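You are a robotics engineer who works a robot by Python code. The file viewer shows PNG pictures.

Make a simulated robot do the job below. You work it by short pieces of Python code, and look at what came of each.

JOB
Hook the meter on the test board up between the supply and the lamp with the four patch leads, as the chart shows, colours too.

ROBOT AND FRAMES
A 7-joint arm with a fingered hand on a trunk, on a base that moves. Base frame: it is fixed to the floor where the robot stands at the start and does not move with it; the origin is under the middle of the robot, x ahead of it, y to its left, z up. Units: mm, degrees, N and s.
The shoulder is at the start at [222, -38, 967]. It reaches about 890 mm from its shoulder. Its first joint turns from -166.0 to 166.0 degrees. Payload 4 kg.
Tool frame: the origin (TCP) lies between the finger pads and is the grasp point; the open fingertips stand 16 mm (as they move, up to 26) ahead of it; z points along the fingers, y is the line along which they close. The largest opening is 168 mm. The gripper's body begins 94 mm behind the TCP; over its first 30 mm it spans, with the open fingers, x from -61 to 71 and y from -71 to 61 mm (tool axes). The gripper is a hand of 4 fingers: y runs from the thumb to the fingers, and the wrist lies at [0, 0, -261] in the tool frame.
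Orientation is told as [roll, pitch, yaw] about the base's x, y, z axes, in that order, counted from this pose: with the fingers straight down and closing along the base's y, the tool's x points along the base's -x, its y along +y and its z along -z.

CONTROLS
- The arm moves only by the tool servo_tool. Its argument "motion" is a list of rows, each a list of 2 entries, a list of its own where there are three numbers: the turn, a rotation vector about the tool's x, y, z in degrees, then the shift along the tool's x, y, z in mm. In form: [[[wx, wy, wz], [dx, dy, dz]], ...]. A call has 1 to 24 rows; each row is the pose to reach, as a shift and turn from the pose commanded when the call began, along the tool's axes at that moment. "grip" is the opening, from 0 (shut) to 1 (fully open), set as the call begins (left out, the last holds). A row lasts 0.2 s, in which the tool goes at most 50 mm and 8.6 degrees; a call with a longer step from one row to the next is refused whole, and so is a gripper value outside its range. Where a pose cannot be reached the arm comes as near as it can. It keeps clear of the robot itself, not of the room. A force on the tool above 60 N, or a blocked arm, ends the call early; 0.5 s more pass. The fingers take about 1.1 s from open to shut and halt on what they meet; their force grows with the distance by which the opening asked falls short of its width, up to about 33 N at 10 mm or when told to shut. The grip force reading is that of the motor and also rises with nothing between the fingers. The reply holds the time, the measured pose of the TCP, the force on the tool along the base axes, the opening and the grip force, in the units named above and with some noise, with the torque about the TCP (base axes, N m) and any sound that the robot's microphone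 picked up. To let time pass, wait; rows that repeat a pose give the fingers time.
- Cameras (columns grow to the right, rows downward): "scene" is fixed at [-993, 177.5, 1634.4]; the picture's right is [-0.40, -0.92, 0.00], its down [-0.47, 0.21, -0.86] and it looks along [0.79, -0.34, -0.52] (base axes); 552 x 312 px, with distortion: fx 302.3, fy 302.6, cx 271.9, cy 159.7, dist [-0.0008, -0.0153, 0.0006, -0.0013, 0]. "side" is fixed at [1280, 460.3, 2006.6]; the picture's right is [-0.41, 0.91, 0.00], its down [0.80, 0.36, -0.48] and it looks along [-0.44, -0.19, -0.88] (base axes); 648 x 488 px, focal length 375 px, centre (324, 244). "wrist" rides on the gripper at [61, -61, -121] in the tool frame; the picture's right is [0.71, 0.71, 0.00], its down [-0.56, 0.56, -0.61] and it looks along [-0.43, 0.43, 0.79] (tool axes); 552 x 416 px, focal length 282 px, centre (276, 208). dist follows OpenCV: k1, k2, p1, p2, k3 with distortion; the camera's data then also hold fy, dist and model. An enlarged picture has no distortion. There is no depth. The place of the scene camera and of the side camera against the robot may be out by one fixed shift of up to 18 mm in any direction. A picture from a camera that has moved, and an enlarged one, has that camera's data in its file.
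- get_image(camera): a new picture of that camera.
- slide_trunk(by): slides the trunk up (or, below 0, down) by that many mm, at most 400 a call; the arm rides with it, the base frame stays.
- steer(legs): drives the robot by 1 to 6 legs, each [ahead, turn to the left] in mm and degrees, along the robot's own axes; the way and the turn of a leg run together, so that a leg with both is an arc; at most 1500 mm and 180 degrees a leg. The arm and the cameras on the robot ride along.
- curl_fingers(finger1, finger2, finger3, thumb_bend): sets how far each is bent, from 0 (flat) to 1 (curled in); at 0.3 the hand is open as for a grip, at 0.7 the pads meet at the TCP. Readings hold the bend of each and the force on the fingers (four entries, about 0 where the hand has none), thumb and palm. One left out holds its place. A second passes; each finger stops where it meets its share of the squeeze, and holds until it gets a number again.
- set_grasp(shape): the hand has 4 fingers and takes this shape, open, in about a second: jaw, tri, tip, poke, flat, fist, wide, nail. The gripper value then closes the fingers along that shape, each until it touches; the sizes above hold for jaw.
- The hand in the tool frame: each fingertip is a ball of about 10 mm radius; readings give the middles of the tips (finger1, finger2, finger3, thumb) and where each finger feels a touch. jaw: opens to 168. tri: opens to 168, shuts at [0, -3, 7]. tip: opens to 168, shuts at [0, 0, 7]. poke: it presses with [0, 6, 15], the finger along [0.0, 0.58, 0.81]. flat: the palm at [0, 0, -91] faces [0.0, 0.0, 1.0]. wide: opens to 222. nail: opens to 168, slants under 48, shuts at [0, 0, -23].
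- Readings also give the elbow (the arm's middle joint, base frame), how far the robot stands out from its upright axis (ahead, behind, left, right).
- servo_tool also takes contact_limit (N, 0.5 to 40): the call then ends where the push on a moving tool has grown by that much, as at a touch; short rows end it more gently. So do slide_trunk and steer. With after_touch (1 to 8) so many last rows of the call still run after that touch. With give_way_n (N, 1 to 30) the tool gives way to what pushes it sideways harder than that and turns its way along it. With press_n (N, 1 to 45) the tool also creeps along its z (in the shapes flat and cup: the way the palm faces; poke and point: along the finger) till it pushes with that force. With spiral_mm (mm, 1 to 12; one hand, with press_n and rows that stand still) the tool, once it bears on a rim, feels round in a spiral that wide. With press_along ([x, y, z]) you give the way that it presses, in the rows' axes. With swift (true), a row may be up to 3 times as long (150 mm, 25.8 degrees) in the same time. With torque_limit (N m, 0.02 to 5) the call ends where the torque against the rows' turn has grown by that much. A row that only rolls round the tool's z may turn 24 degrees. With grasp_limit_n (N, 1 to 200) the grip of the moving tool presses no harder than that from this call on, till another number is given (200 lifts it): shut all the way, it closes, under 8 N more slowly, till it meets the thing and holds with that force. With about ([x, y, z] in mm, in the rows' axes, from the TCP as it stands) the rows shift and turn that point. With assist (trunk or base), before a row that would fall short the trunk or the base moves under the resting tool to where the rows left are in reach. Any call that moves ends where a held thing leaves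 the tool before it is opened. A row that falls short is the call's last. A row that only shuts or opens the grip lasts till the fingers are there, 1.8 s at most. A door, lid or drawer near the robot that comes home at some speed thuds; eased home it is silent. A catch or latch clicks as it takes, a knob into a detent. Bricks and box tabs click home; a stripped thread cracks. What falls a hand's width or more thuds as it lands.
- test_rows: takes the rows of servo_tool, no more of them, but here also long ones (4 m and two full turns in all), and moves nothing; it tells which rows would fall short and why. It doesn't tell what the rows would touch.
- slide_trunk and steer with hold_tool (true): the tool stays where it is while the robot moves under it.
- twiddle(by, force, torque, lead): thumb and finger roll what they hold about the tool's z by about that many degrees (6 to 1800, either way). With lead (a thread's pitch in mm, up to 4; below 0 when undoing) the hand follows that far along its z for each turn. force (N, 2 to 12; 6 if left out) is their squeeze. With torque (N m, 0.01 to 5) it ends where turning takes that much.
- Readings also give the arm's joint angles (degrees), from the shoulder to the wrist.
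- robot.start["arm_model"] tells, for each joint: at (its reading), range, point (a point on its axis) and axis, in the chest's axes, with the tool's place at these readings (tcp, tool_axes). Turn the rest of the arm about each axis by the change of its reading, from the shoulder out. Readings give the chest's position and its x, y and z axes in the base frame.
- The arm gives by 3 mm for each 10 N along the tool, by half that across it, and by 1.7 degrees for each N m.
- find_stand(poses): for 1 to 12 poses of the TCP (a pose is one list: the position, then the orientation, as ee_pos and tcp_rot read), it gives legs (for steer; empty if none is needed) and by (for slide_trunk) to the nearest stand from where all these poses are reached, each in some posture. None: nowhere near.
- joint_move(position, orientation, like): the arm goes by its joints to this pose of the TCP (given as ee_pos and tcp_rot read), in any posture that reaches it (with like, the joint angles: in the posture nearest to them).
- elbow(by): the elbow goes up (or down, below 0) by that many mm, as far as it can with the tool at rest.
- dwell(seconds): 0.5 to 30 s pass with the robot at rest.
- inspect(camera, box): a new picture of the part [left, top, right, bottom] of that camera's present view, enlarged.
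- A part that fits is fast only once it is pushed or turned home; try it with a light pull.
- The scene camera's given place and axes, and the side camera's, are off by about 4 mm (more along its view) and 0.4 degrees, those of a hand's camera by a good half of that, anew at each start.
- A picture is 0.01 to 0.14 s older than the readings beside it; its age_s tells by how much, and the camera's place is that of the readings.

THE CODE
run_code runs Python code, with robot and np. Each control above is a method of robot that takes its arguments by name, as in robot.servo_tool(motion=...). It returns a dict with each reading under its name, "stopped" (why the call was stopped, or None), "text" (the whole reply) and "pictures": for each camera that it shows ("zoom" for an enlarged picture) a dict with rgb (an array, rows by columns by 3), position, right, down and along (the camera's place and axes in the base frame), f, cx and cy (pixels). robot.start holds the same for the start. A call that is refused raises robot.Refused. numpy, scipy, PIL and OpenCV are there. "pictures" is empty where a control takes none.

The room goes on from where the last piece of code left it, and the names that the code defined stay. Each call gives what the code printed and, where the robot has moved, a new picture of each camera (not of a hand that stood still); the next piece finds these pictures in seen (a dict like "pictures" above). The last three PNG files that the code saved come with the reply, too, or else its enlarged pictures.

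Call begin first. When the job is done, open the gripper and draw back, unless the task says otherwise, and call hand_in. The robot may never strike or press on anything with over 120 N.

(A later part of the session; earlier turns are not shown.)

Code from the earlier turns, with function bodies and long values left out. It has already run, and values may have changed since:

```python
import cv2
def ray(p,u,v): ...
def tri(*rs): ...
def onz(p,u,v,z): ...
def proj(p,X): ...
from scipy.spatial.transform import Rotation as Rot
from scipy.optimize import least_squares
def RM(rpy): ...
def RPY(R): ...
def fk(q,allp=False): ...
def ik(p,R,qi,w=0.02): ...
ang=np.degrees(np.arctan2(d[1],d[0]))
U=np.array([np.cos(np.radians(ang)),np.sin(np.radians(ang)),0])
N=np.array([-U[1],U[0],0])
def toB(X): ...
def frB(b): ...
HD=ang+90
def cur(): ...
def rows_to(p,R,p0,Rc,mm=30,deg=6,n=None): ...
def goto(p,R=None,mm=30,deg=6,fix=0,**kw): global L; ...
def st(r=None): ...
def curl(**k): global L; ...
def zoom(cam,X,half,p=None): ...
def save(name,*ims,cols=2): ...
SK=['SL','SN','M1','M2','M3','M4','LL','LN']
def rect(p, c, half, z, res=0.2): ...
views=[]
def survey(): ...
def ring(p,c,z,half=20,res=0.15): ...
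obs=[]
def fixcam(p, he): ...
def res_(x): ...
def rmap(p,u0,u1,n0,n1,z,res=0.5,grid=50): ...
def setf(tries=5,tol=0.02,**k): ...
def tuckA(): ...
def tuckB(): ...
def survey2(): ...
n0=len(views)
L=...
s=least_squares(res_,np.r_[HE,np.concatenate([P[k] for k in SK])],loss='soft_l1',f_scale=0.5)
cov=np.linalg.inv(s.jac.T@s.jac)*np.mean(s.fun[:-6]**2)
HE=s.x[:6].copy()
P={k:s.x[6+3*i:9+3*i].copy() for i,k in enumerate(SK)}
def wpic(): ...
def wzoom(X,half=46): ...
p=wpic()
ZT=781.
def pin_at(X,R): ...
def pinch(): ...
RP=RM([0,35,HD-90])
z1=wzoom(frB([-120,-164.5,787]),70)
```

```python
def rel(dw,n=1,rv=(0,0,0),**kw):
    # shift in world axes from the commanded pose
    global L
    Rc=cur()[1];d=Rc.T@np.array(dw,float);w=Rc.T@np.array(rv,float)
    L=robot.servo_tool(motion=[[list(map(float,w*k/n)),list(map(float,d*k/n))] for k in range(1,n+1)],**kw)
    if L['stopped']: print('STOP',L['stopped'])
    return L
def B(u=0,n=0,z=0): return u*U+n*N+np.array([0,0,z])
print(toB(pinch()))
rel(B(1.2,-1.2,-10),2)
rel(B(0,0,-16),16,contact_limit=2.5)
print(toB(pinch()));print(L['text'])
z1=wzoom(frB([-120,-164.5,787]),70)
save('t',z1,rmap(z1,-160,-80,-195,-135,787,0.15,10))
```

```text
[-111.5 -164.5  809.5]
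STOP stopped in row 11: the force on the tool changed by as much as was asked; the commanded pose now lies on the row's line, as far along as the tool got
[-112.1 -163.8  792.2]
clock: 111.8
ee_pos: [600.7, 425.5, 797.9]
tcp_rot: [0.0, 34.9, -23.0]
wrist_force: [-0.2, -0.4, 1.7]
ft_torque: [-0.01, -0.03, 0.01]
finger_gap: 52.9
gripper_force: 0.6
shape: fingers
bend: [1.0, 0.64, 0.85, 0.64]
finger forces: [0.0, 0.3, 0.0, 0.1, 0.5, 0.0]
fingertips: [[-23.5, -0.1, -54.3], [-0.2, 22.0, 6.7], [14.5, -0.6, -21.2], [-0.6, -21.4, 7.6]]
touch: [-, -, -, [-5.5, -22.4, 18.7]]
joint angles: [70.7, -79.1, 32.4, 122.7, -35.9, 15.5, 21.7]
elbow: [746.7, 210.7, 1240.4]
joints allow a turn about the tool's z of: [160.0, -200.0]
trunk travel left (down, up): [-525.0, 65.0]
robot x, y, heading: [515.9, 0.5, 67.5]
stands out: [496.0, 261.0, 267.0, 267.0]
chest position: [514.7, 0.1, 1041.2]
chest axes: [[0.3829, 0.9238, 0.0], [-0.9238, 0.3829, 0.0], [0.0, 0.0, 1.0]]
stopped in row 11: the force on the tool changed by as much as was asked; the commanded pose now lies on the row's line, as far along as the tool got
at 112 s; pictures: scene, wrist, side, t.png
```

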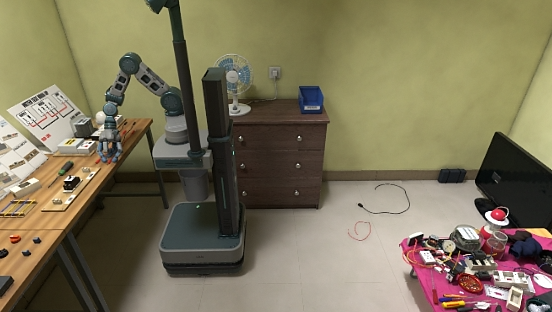

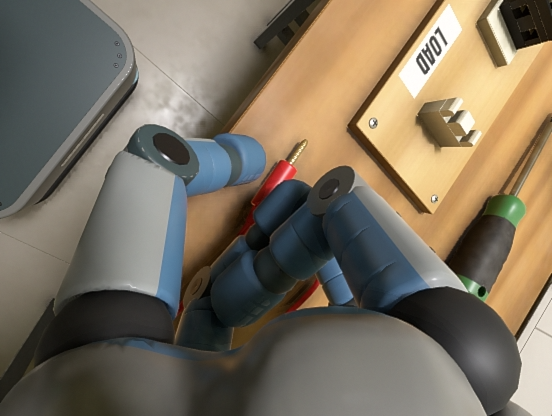

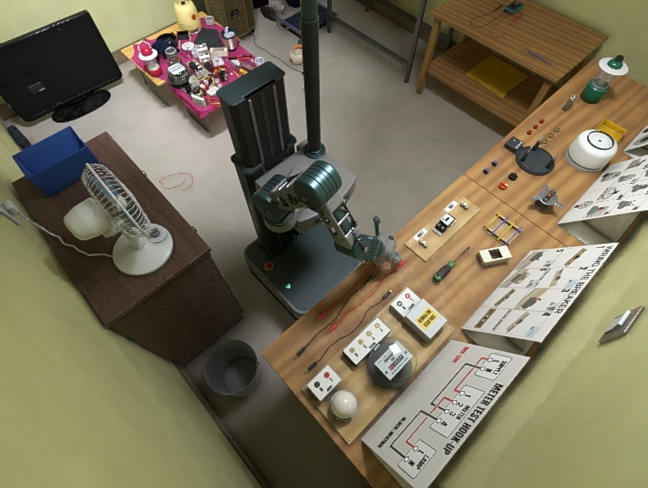

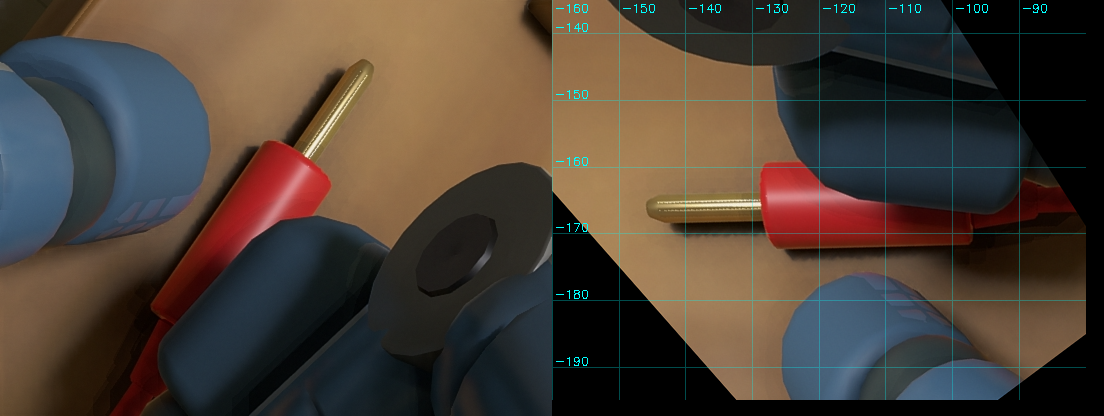

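```python
for b in [0.67,0.69,0.72]:
    curl(finger2=b,thumb_bend=b);print(b,L['bend'],L['fingertips'],L['finger forces'],L['gripper_force'],L.get('touch'),L['wrist_force'])
z1=wzoom(frB([-120,-164.5,787]),70)
save('t',z1,rmap(z1,-160,-80,-195,-135,787,0.15,10))
```

```text
0.67 [1.0, 0.66, 0.85, 0.65] [[-23.5, -0.1, -54.3], [0.1, 18.6, 6.3], [14.5, -0.6, -21.2], [-1.1, -17.9, 6.4]] [0.1, 0.3, 0.0, 0.0, 0.1, 0.2] 0.1 None [-0.7, 0.0, 0.1]
0.69 [1.0, 0.66, 0.85, 0.69] [[-23.5, -0.1, -54.3], [0.0, 15.9, 7.9], [14.5, -0.6, -21.2], [-0.5, -6.2, 2.2]] [0.0, 1.5, 0.1, 0.0, 1.9, 0.0] 1.7 [None, [-3.7, 12.3, 13.0], None, [-2.9, -0.8, 9.1]] [-1.5, 0.0, 2.3]
0.72 [1.0, 0.7, 0.85, 0.78] [[-23.5, -0.1, -54.3], [-0.3, 8.6, 6.0], [14.5, -0.6, -21.2], [0.3, -4.8, 3.3]] [0.0, 12.5, 0.0, 0.0, 14.3, 0.0] 13.2 [None, [-2.6, 4.6, 10.0], None, [-4.1, -4.2, 12.2]] [1.1, -1.3, 7.9]
at 116 s; pictures: scene, wrist, side, t.png
```

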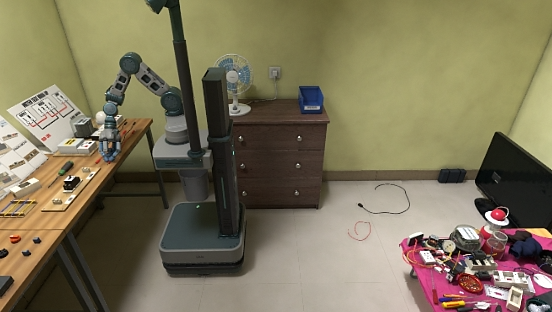

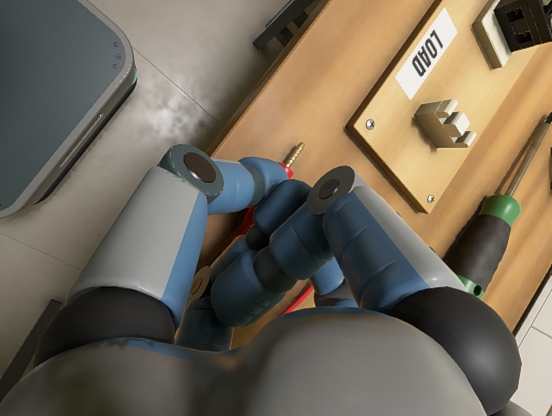

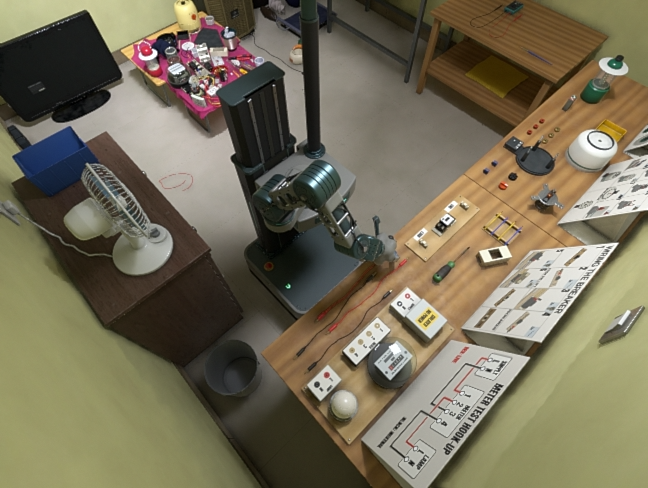

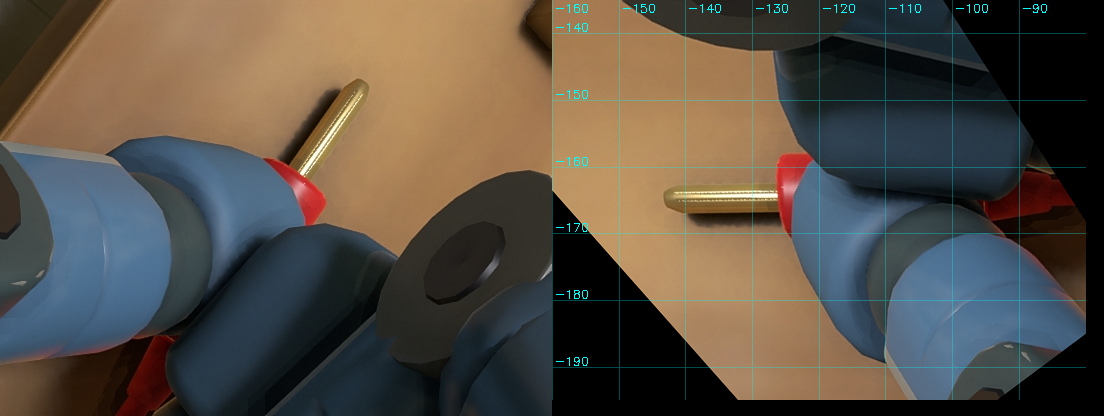

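```python
print(toB(pinch()))
rel(B(0,0,15),5);print(toB(pinch()));print(L['bend'],L['fingertips'],L['finger forces'],L.get('touch'),L['wrist_force'])
z1=wzoom(frB([-120,-164.5,795]),70)
z2=zoom('scene',pinch(),46);z3=zoom('side',pinch(),54)
save('t',z1,z2,z3)
```

```text
[-111.7 -164.4  795.3]
STOP stopped in row 4: the held thing left the tool; the commanded pose is now the measured one
[-110.4 -164.1  799.7]
[1.0, 0.71, 0.85, 0.73] [[-23.5, -0.1, -54.3], [0.2, 8.2, 5.4], [14.5, -0.6, -21.2], [0.6, -5.9, 5.1]] [0.0, 0.0, 0.0, 0.0, 0.1, 0.0] None [-0.1, 0.3, -0.5]
at 117 s; pictures: scene, wrist, side, t.png
```

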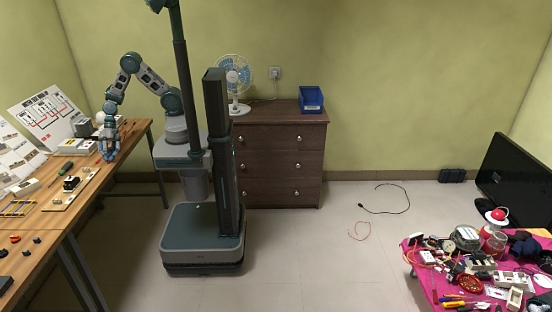

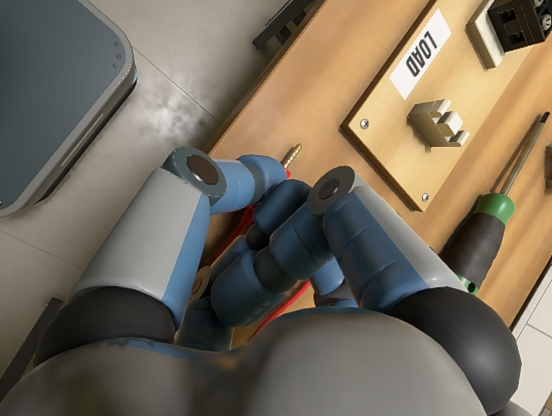

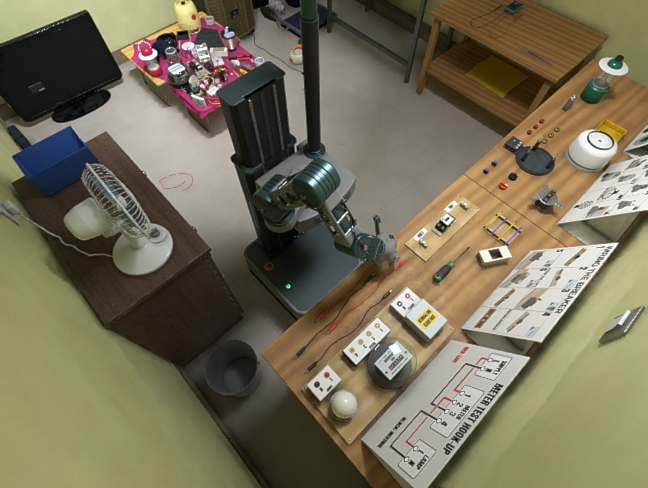

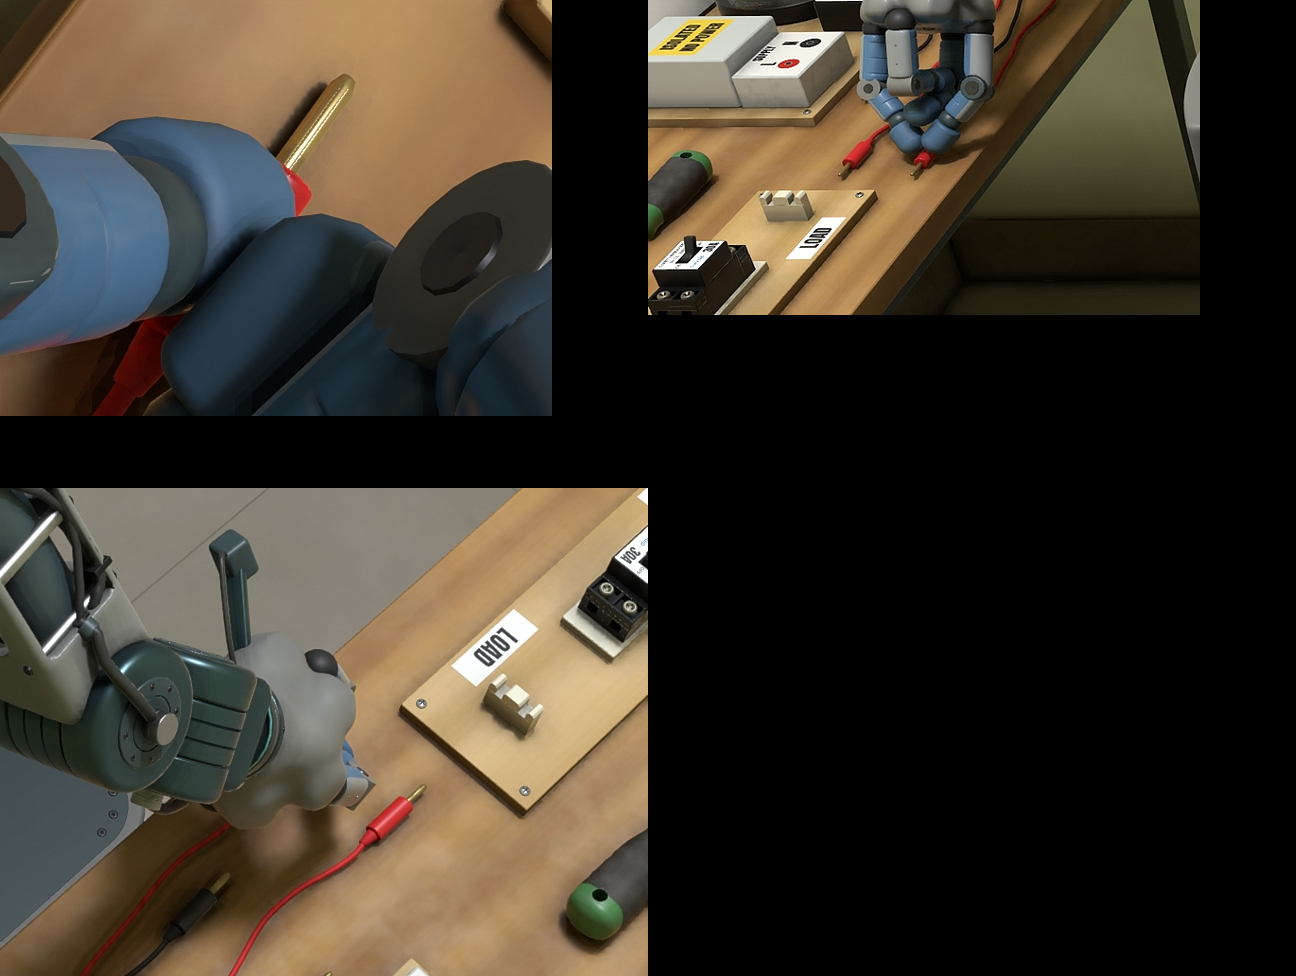

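```python
setf(finger2=0.62,thumb_bend=0.62)
goto(frB([-110,-130,900]),RM([0,0,HD-90]));st()
setf(finger2=0.35,thumb_bend=0.35)
setf(finger3=0.3);setf(finger1=0.3)
L=robot.set_grasp(shape='nail');L=robot.dwell(seconds=1)
ims=[]
def hold(n=1,**k):
    global L
    L=robot.servo_tool(motion=[[[0,0,0],[0,0,0]]]*n,**k);return L
for g in [0.5,0.3,0.25,0.2,0.14,0.07,0.0]:
    hold(2,grip=g);print(g,L['finger_gap'],L['bend'],L['fingertips'])
    if g in (0.3,0.2,0.14,0.07):
        ims.append(zoom('scene',cur()[0]+[0,0,40],22))
save('t',*ims)
hold(2,grip=0.14)
```

```text
B [-110.  -131.3  900.8] rot [-0.2, 0.1, -23.1] F [0.8, -0.1, -0.1] q [48.0, -83.7, 13.5, 109.7, -0.4, 56.9, 36.8]
0.5 83.8 [0.04, 0.5, 0.05, 0.5] [[123.0, 0.2, -12.5], [0.1, 50.6, 6.4], [-124.2, -0.1, -13.3], [-0.5, -51.3, 5.7]]
0.3 50.2 [0.04, 0.62, 0.04, 0.45] [[123.0, 0.2, -12.5], [-0.9, 34.3, -20.9], [-124.2, -0.1, -13.3], [-0.2, -33.5, -19.3]]
0.25 41.7 [0.04, 0.66, 0.04, 0.45] [[123.0, 0.2, -12.5], [1.0, 29.8, -24.1], [-124.2, -0.1, -13.3], [0.0, -29.9, -22.6]]
0.2 32.8 [0.05, 0.7, 0.06, 0.45] [[124.2, -0.6, -12.0], [-0.2, 25.5, -23.6], [-123.1, -0.5, -12.0], [0.8, -26.3, -22.8]]
0.14 23.8 [0.05, 0.72, 0.05, 0.49] [[124.3, 0.1, -12.5], [-0.5, 21.7, -23.8], [-124.3, 0.3, -11.7], [0.6, -20.6, -23.2]]
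0.07 11.9 [0.04, 0.75, 0.05, 0.54] [[124.3, 0.1, -12.5], [0.4, 14.6, -23.6], [-123.7, 0.3, -12.6], [1.0, -15.0, -24.1]]
0.0 0.0 [0.13, 0.79, 0.13, 0.6] [[115.1, -0.5, -6.4], [0.0, 6.0, -24.5], [-113.8, 0.2, -5.6], [-0.3, -6.6, -25.4]]
at 143 s; pictures: scene, wrist, side, t.png
```

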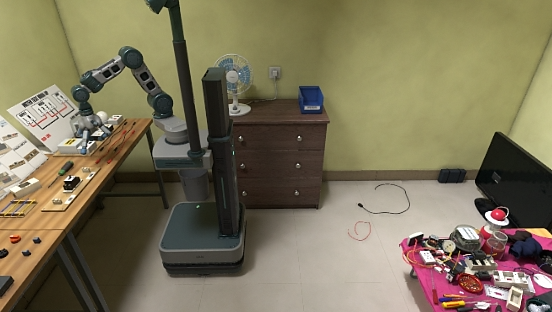

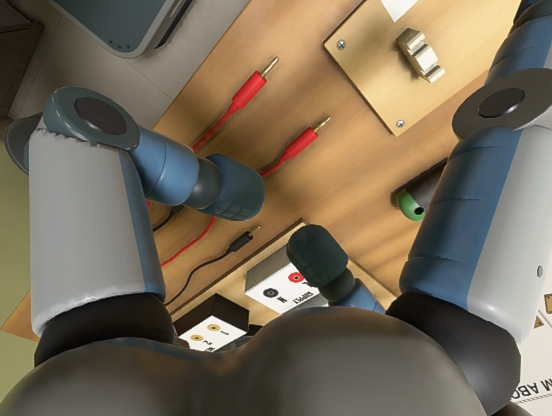

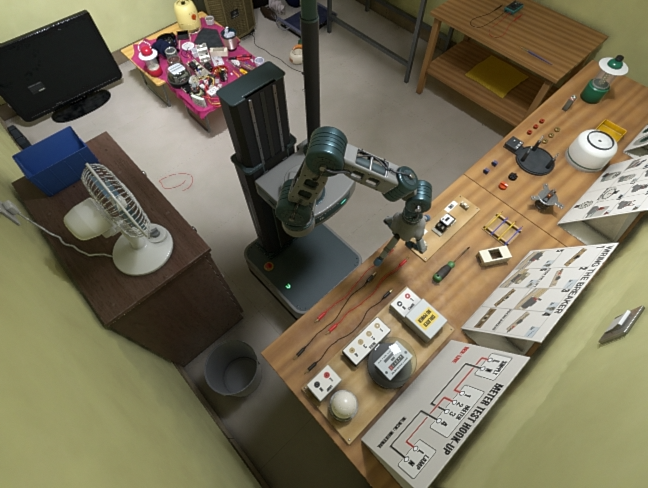

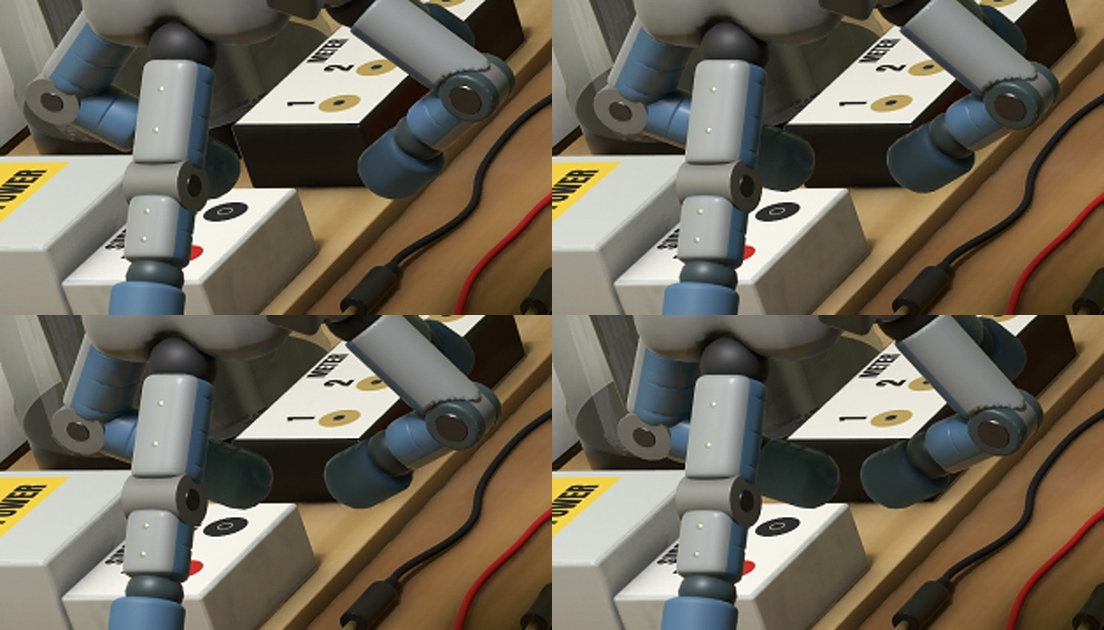

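```python
def fs(tag=''): print(tag,'bend',L['bend'],'tips',L['fingertips'],'ff',L['finger forces'],'touch',L.get('touch'),'F',L.get('mean force',L['wrist_force']),'pinch',toB(pinch()))
L=robot.set_grasp(shape='jaw')
tuckA()
goto(pin_at(frB([-112,-164.5,ZT+60]),RP),RP,deg=8)
setf(finger2=0.65,thumb_bend=0.65,tol=0.01)
goto(pin_at(frB([-111,-164.5,ZT+22]),RP),RP,fix=1)
rel(B(0,0,-16),16,contact_limit=2);fs('touch')
rel(B(0,0,1.2),1,grasp_limit_n=3);fs('up')
z0=wzoom(frB([-120,-164.5,787]),70)
curl(finger2=0.665,thumb_bend=0.665);fs()
curl(finger2=0.68,thumb_bend=0.68);fs()
z1=wzoom(frB([-120,-164.5,787]),70)
z2=zoom('scene',pinch(),16)
save('t',z0,z1,z2)
```

```text
[1.0, 0.35, 0.85, 0.35] [[-22.9, 0.2, -53.2], [0.8, 82.8, 5.5], [14.0, 0.2, -20.7], [-0.6, -82.5, 7.6]]
STOP stopped in row 15: the force on the tool changed by as much as was asked; the commanded pose now lies on the row's line, as far along as the tool got
touch bend [1.0, 0.65, 0.85, 0.65] tips [[-22.9, 0.2, -53.2], [-0.3, 20.2, 7.4], [14.0, 0.2, -20.7], [-0.1, -19.7, 7.1]] ff [0.1, 0.4, 0.0, 0.1, 0.1, 0.0] touch [None, [-5.9, 21.4, 18.2], None, None] F [0.5, 0.4, 1.0] pinch [-110.2 -165.2  791.2]
up bend [1.0, 0.65, 0.85, 0.65] tips [[-22.9, 0.2, -53.2], [0.2, 21.4, 7.1], [14.2, 0.3, -20.3], [-0.1, -19.7, 7.1]] ff [0.1, 0.0, 0.0, 0.1, 0.0, 0.0] touch None F [-0.1, 0.1, -0.3] pinch [-110.9 -165.7  792.1]
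 bend [1.0, 0.66, 0.85, 0.66] tips [[-22.9, 0.2, -53.2], [0.1, 18.1, 7.1], [14.2, 0.3, -20.3], [0.2, -17.9, 6.6]] ff [0.1, 0.0, 0.0, 0.0, 0.0, 0.0] touch None F [-0.02, 0.01, -0.14] pinch [-111.  -165.6  792.1]
 bend [1.0, 0.67, 0.85, 0.67] tips [[-22.9, 0.2, -53.2], [-0.8, 15.7, 7.5], [14.2, 0.3, -20.3], [0.3, -15.3, 7.3]] ff [0.0, 0.2, 0.0, 0.0, 0.0, 0.1] touch None F [0.18, 0.13, -0.05] pinch [-111.  -165.6  792.2]
at 167 s; pictures: scene, wrist, side, t.png
```

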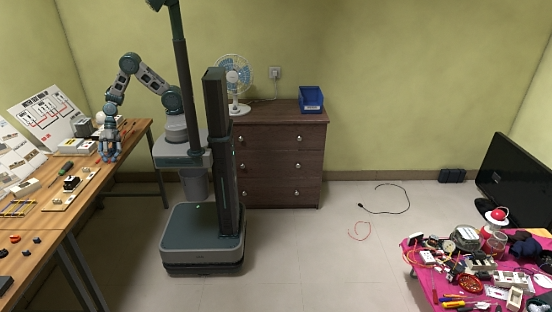

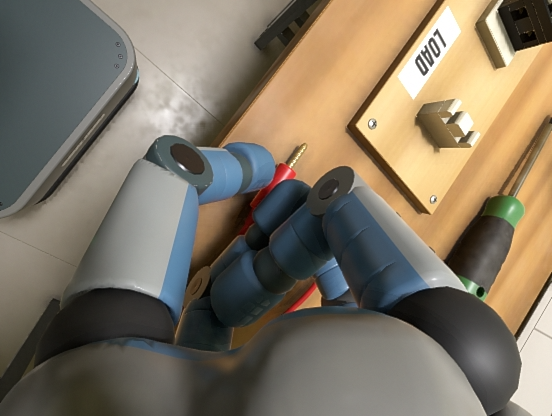

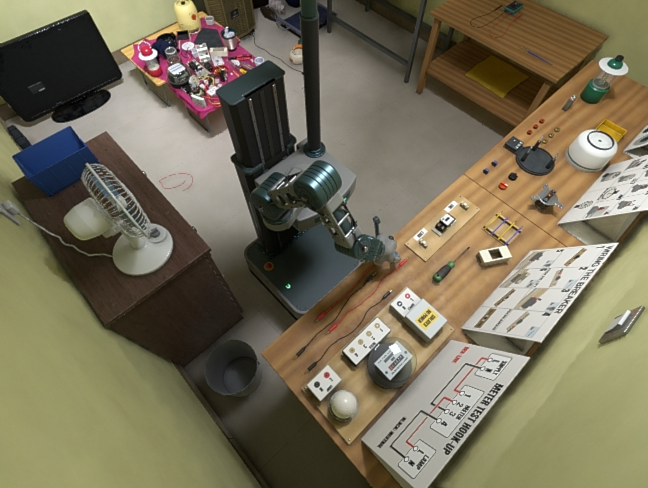

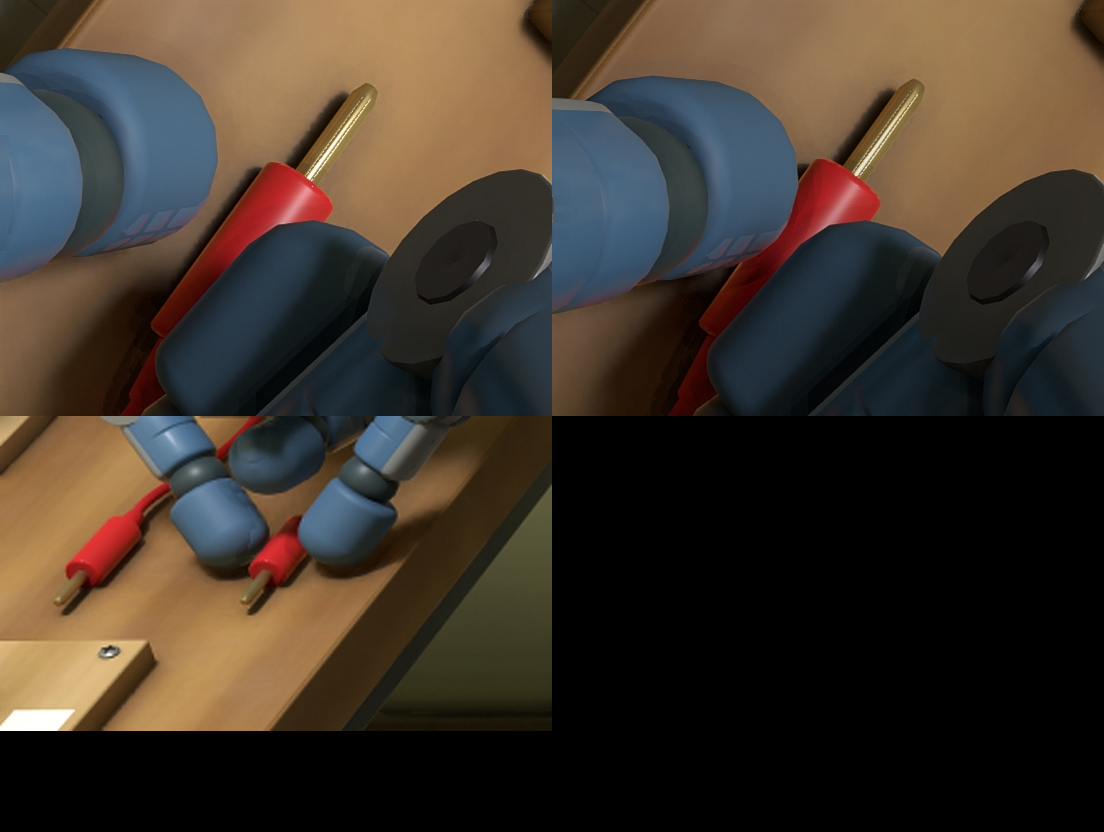

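```python
ims=[]
for b in [0.69,0.70]:
    curl(finger2=b,thumb_bend=b);fs(b)
    ims+=[wzoom(frB([-120,-164.5,787]),70),zoom('scene',pinch(),16)]
save('t',*ims)
```

```text
0.69 bend [1.0, 0.68, 0.85, 0.69] tips [[-22.9, 0.2, -53.2], [-0.6, 14.1, 6.9], [14.2, 0.3, -20.3], [-0.8, -10.9, 6.6]] ff [0.1, 0.7, 0.0, 0.1, 0.8, 0.0] touch [None, [-2.9, 7.0, 11.6], None, [-3.2, -4.0, 10.7]] F [-0.15, -0.12, 0.11] pinch [-111.  -165.6  792.3]
0.7 bend [1.0, 0.67, 0.85, 0.69] tips [[-22.9, 0.2, -53.2], [0.1, 15.1, 7.1], [14.2, 0.3, -20.3], [-0.8, -10.9, 6.6]] ff [0.0, 0.9, 0.0, 0.0, 1.0, 0.0] touch [None, [-2.8, 8.0, 12.1], None, [-3.8, -3.8, 9.7]] F [-0.28, -0.14, 0.43] pinch [-110.9 -165.6  792.4]
at 169 s; pictures: scene, wrist, side, t.png
```

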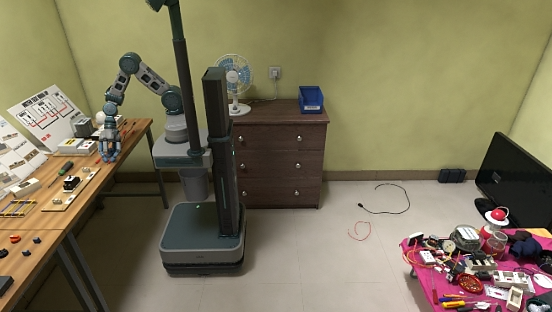

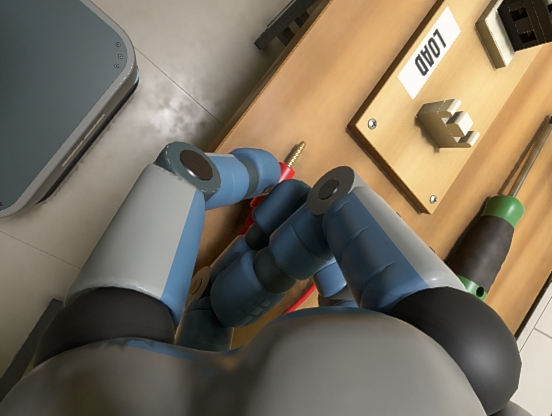

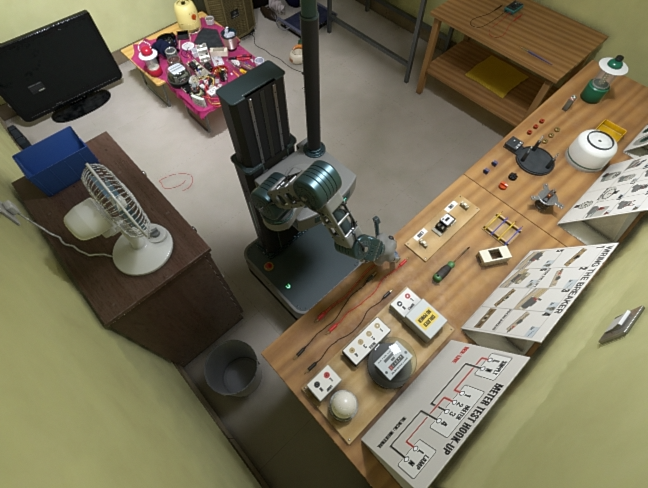

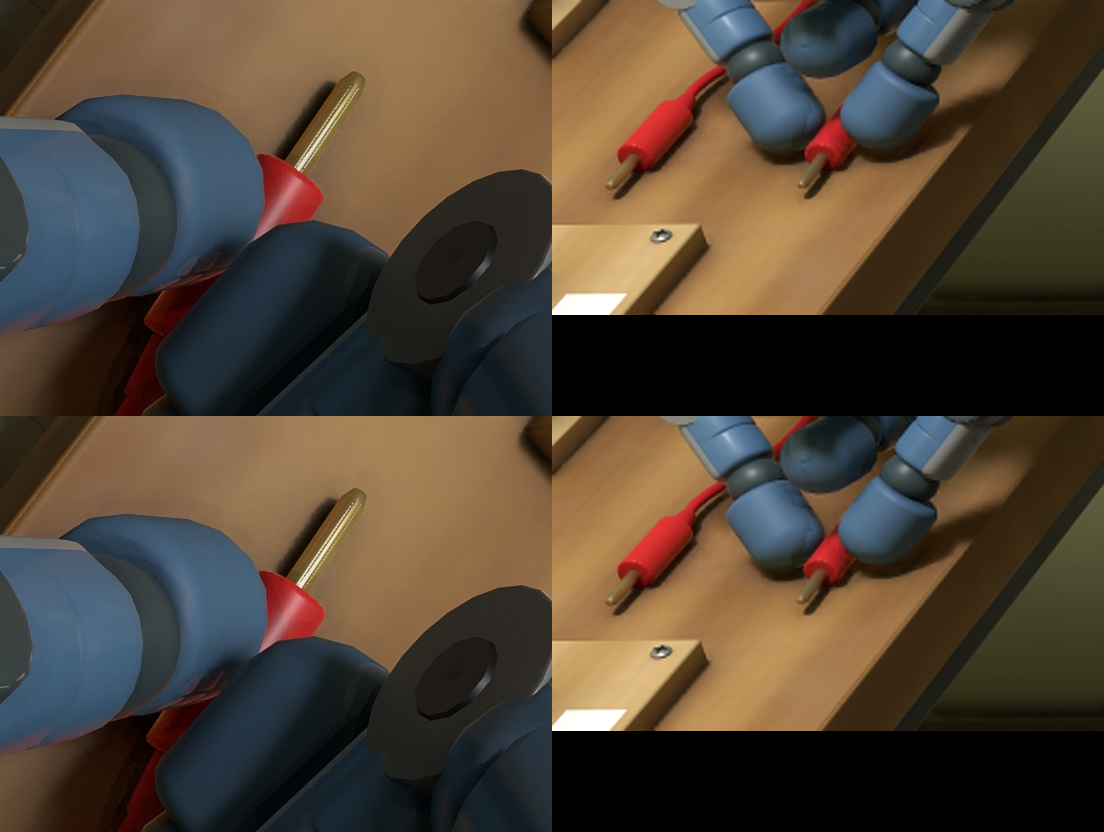

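```python
rel(B(0,0,6),4);fs()
rel(B(0,0,10),4);fs()
save('t',wzoom(pinch(),70),zoom('scene',pinch(),16))
```

```text
STOP stopped in row 4: the held thing left the tool; the commanded pose is now the measured one
 bend [1.0, 0.68, 0.85, 0.7] tips [[-22.9, 0.2, -53.2], [0.1, 13.6, 7.9], [14.2, 0.3, -20.3], [-0.2, -10.4, 7.3]] ff [0.1, 0.0, 0.0, 0.0, 0.3, 0.1] touch None F [0.3, -0.7, -0.5] pinch [-111.  -165.5  796.7]
 bend [1.0, 0.7, 0.85, 0.7] tips [[-22.9, 0.2, -53.2], [0.5, 10.2, 7.3], [14.2, 0.3, -20.3], [-0.2, -10.4, 7.3]] ff [0.0, 0.0, 0.0, 0.0, 0.1, 0.0] touch None F [-0.8, 0.2, -0.8] pinch [-111.4 -165.8  805.6]
at 171 s; pictures: scene, wrist, side, t.png
```

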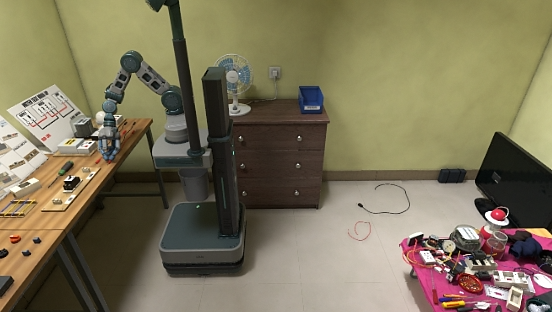

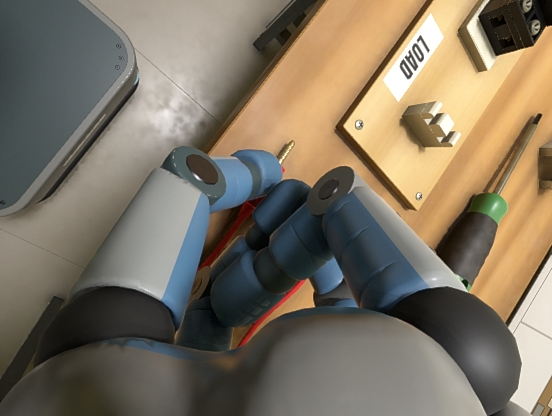

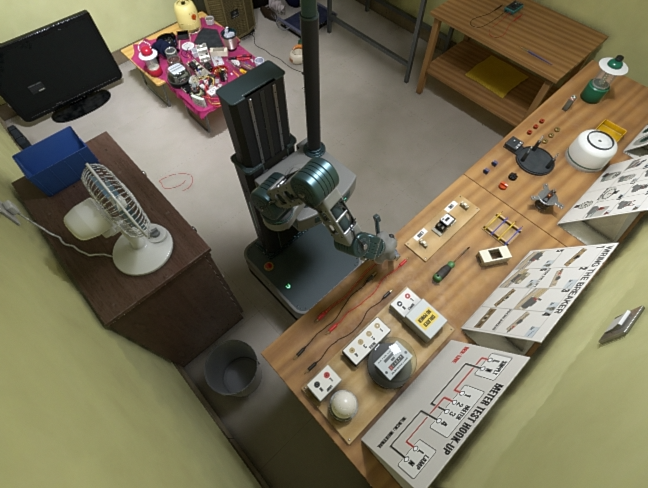

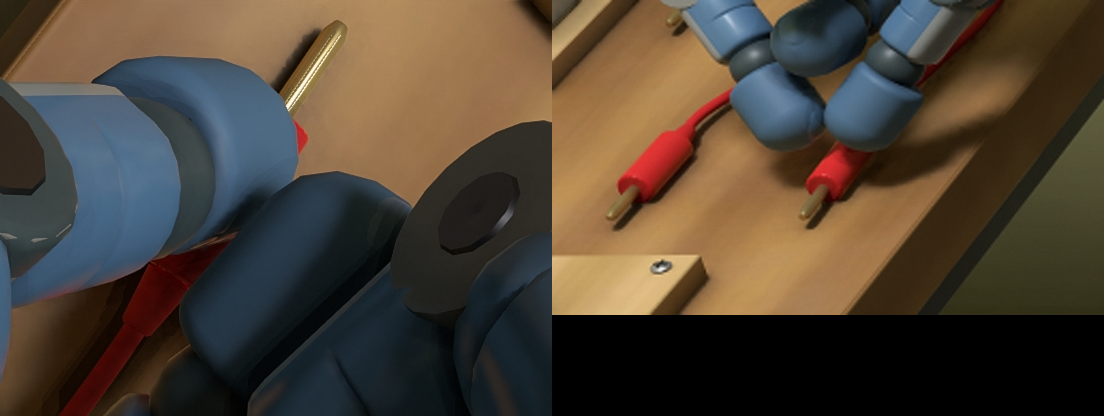

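```python
Z45=Rot.from_euler('z',45,degrees=True).as_matrix()
PG=np.array([10.4,-10.4,7.])   # pinch point in tool axes
def pinch(): p,R=cur();return p+R@PG
def pin_at(X,R): return np.array(X)-R@PG
def Rpick(pdir,t=42): return RM([0,t,ang+pdir+180])@Z45     # pdir: pin direction in bench axes (deg from u)
def Rins(t=42,yw=0): return RM([0,-(90-t),HD+yw])@Z45
def two(b,**k): return curl(finger1=b,thumb_bend=b)
goto(frB([-100,-150,880]),Rpick(180),deg=8);st()
setf(finger2=0.35,thumb_bend=0.35);setf(finger3=0.35);setf(finger1=0.35)
setf(finger2=1.0);setf(finger3=1.0,tries=4);fs()
two(.62);two(.62);fs()
save('t',zoom('scene',pinch()+[0,0,30],30),zoom('side',pinch(),40))
```

```text
short by 2.5 0.4 clock: 172.5
ee_pos: [615.5, 435.6, 881.4]
tcp_rot: [-32.5, 28.5, -76.7]
wrist_force: [0.3, 0.0, 0.6]
ft_torque: [0.02, 0.0, -0.01]
finger_gap: 50.6
gripper_force: 0.0
shape: fingers
bend: [1.0, 0.7, 0.85, 0.7]
finger forces: [0.0, 0.0, 0.0, 0.0, 0.0, 0.1]
fingertips: [[-22.9, 0.2, -53.2], [0.1, 9.8
B [ -98.4 -148.7  881.4] rot [-32.5, 28.5, -76.7] F [0.3, 0.0, 0.6] q [68.4, -68.0, 24.0, 122.1, -47.3, 24.1, 69.4]
 bend [0.36, 0.79, 0.55, 0.35] tips [[80.2, 0.2, 5.4], [0.3, -11.4, -5.1], [-39.7, -0.3, 9.0], [-0.3, -82.0, 6.8]] ff [0.0, 0.0, 0.1, 0.1, 0.0, 0.0] touch None F [0.07, 0.08, -0.18] pinch [-114.  -148.7  885.8]
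 bend [0.45, 0.81, 0.67, 0.55] tips [[60.9, 0.8, 8.7], [-0.1, -15.2, -7.9], [-18.1, 0.3, 1.6], [-0.1, -45.3, 9.2]] ff [0.0, 0.1, 0.1, 0.0, 0.0, 0.0] touch None F [0.0, -0.13, 0.04] pinch [-114.  -148.7  885.8]
at 208 s; pictures: scene, wrist, side, t.png
```

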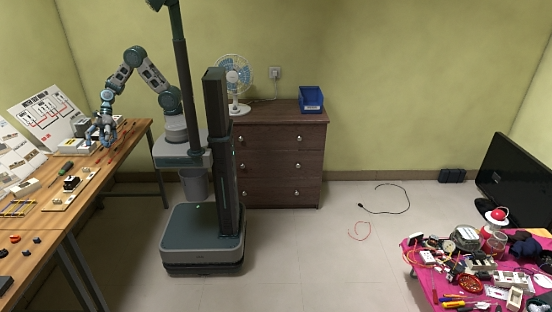

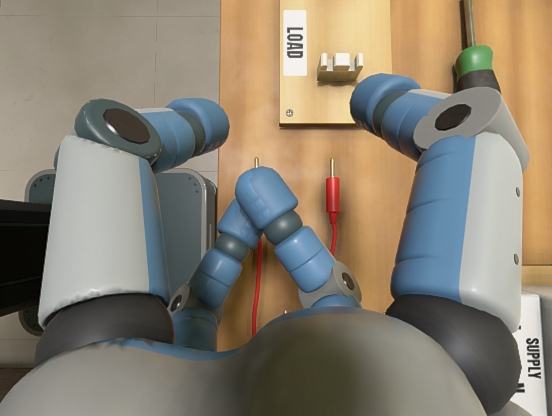

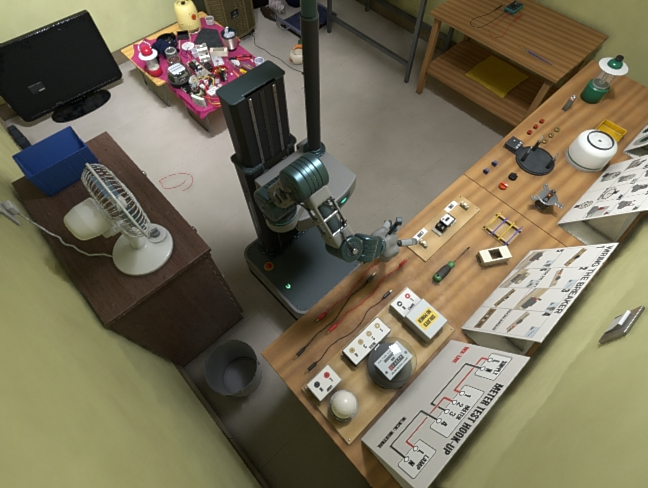

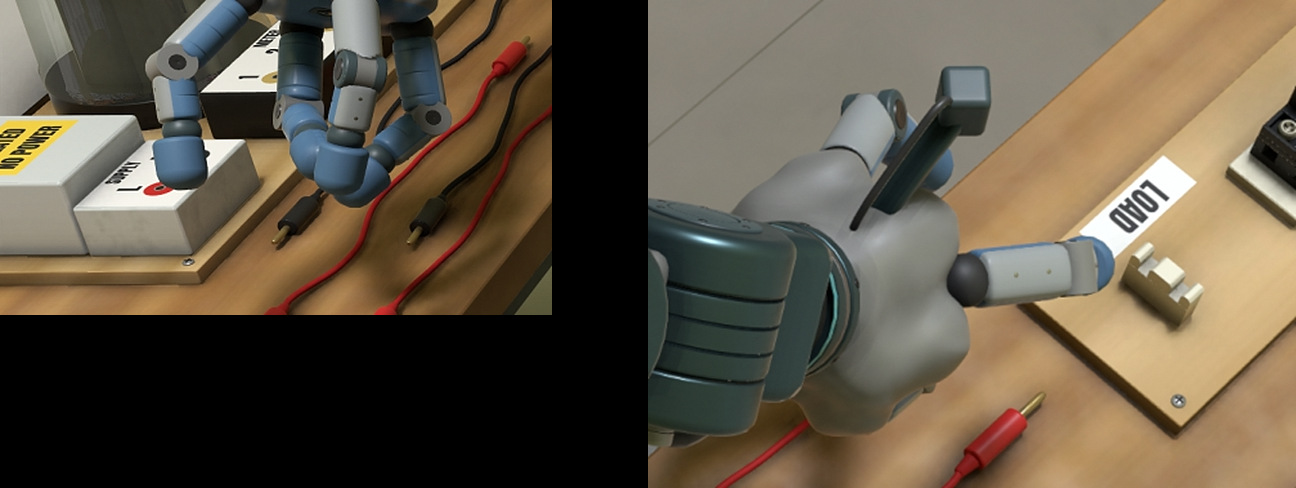

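```python
hold(1,grasp_limit_n=200)
setf(finger3=0.45,finger1=0.5,thumb_bend=0.5);setf(finger2=1.0,tries=8);fs()
setf(finger3=1.0,tries=4);fs()
two(.62);two(.62);fs()
save('t',zoom('scene',pinch()+[0,0,30],30),zoom('side',pinch(),40))
```

```text
bend [0.5, 1.0, 0.45, 0.5] tips [[52.0, -0.1, 7.4], [-0.3, -24.6, -51.7], [-59.9, 0.4, 6.8], [0.1, -51.0, 7.8]] ff [0.0, 0.0, 0.0, 0.1, 0.0, 0.1] touch None F [0.21, 0.16, 0.22] pinch [-114.  -148.7  885.8]
 bend [0.5, 1.0, 0.89, 0.5] tips [[52.0, -0.1, 7.4], [0.0, -23.9, -57.7], [17.2, 0.0, -29.0], [0.1, -51.0, 7.8]] ff [0.0, 0.0, 0.0, 0.0, 0.0, 0.0] touch None F [0.08, -0.04, 0.21] pinch [-114.  -148.7  885.8]
 bend [0.62, 1.0, 0.89, 0.62] tips [[25.7, -0.2, 6.9], [0.0, -23.9, -57.7], [17.2, 0.0, -29.0], [0.0, -26.3, 6.6]] ff [0.0, 0.0, 0.0, 0.0, 0.0, 0.0] touch None F [-0.08, 0.27, 0.2] pinch [-114.  -148.7  885.8]
at 218 s; pictures: scene, wrist, side, t.png
```

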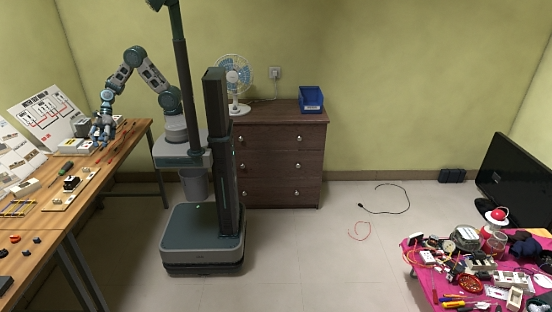

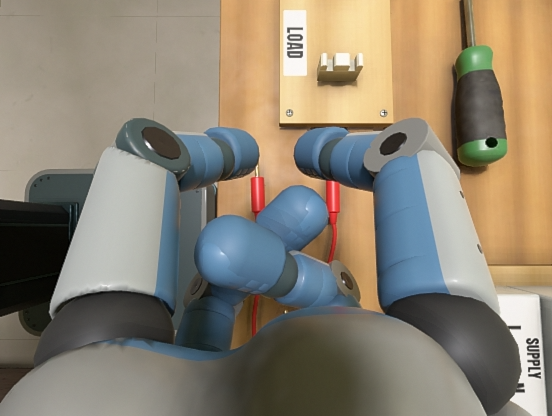

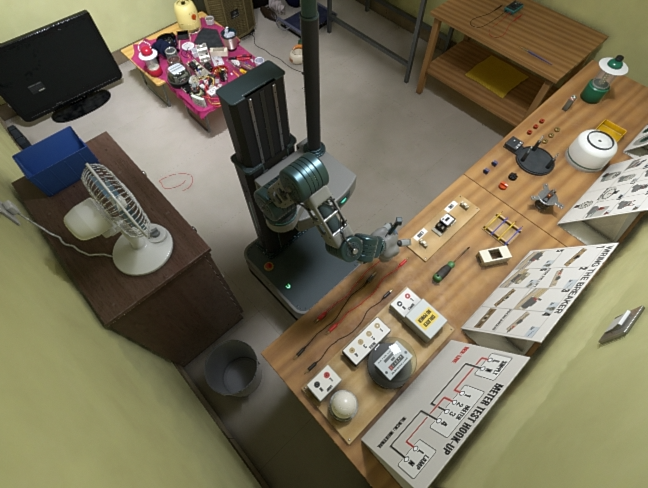

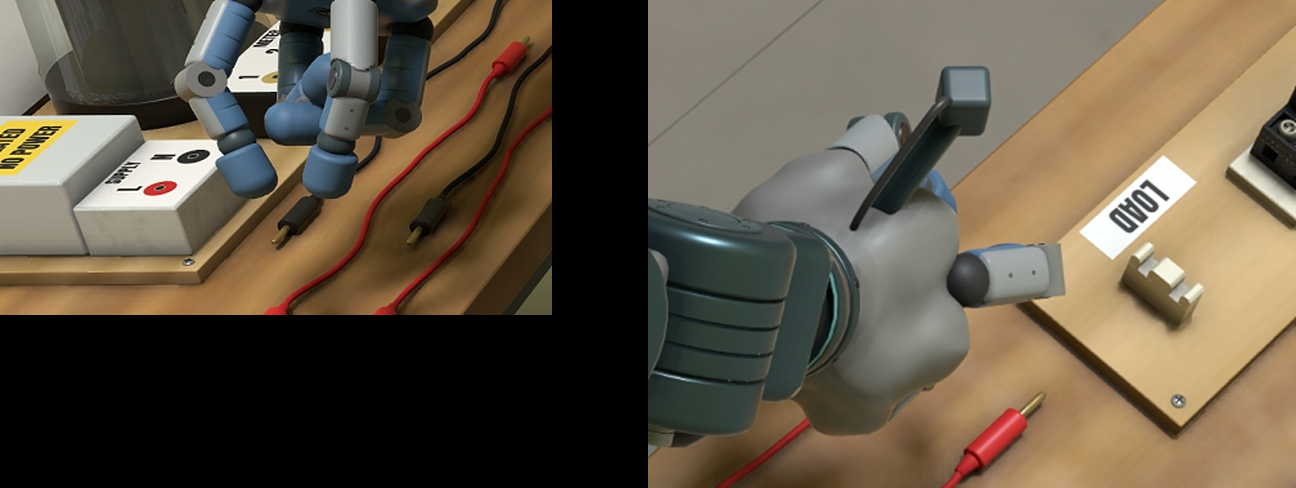

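```python
RP=Rpick(181,42)
goto(pin_at(frB([-111,-164.5,ZT+25]),RP),RP,fix=1);fs()
z0=wzoom(pinch(),60)
rel(B(0,0,-22),22,contact_limit=2);fs('touch')
z1=wzoom(pinch(),60)
save('t',z0,z1,zoom('scene',pinch()+[0,0,10],18),rmap(z1,-160,-80,-195,-135,786,0.15,10))
```

```text
bend [0.62, 1.0, 0.89, 0.62] tips [[25.7, -0.2, 6.9], [0.0, -23.9, -57.7], [17.2, 0.0, -29.0], [0.0, -26.3, 6.6]] ff [0.0, 0.0, 0.1, 0.0, 0.0, 0.0] touch None F [-0.5, -0.3, -1.1] pinch [-112.5 -164.5  805.8]
STOP stopped in row 20: the force on the tool changed by as much as was asked; the commanded pose now lies on the row's line, as far along as the tool got
touch bend [0.62, 1.0, 0.89, 0.62] tips [[25.7, -0.2, 6.9], [0.0, -23.9, -57.7], [17.2, 0.0, -29.0], [0.3, -25.8, 6.1]] ff [0.2, 0.0, 0.0, 0.1, 0.3, 0.1] touch [[27.0, 6.0, 18.3], None, None, None] F [-0.3, 0.0, -0.2] pinch [-112.1 -164.4  787.1]
at 224 s; pictures: scene, wrist, side, t.png
```

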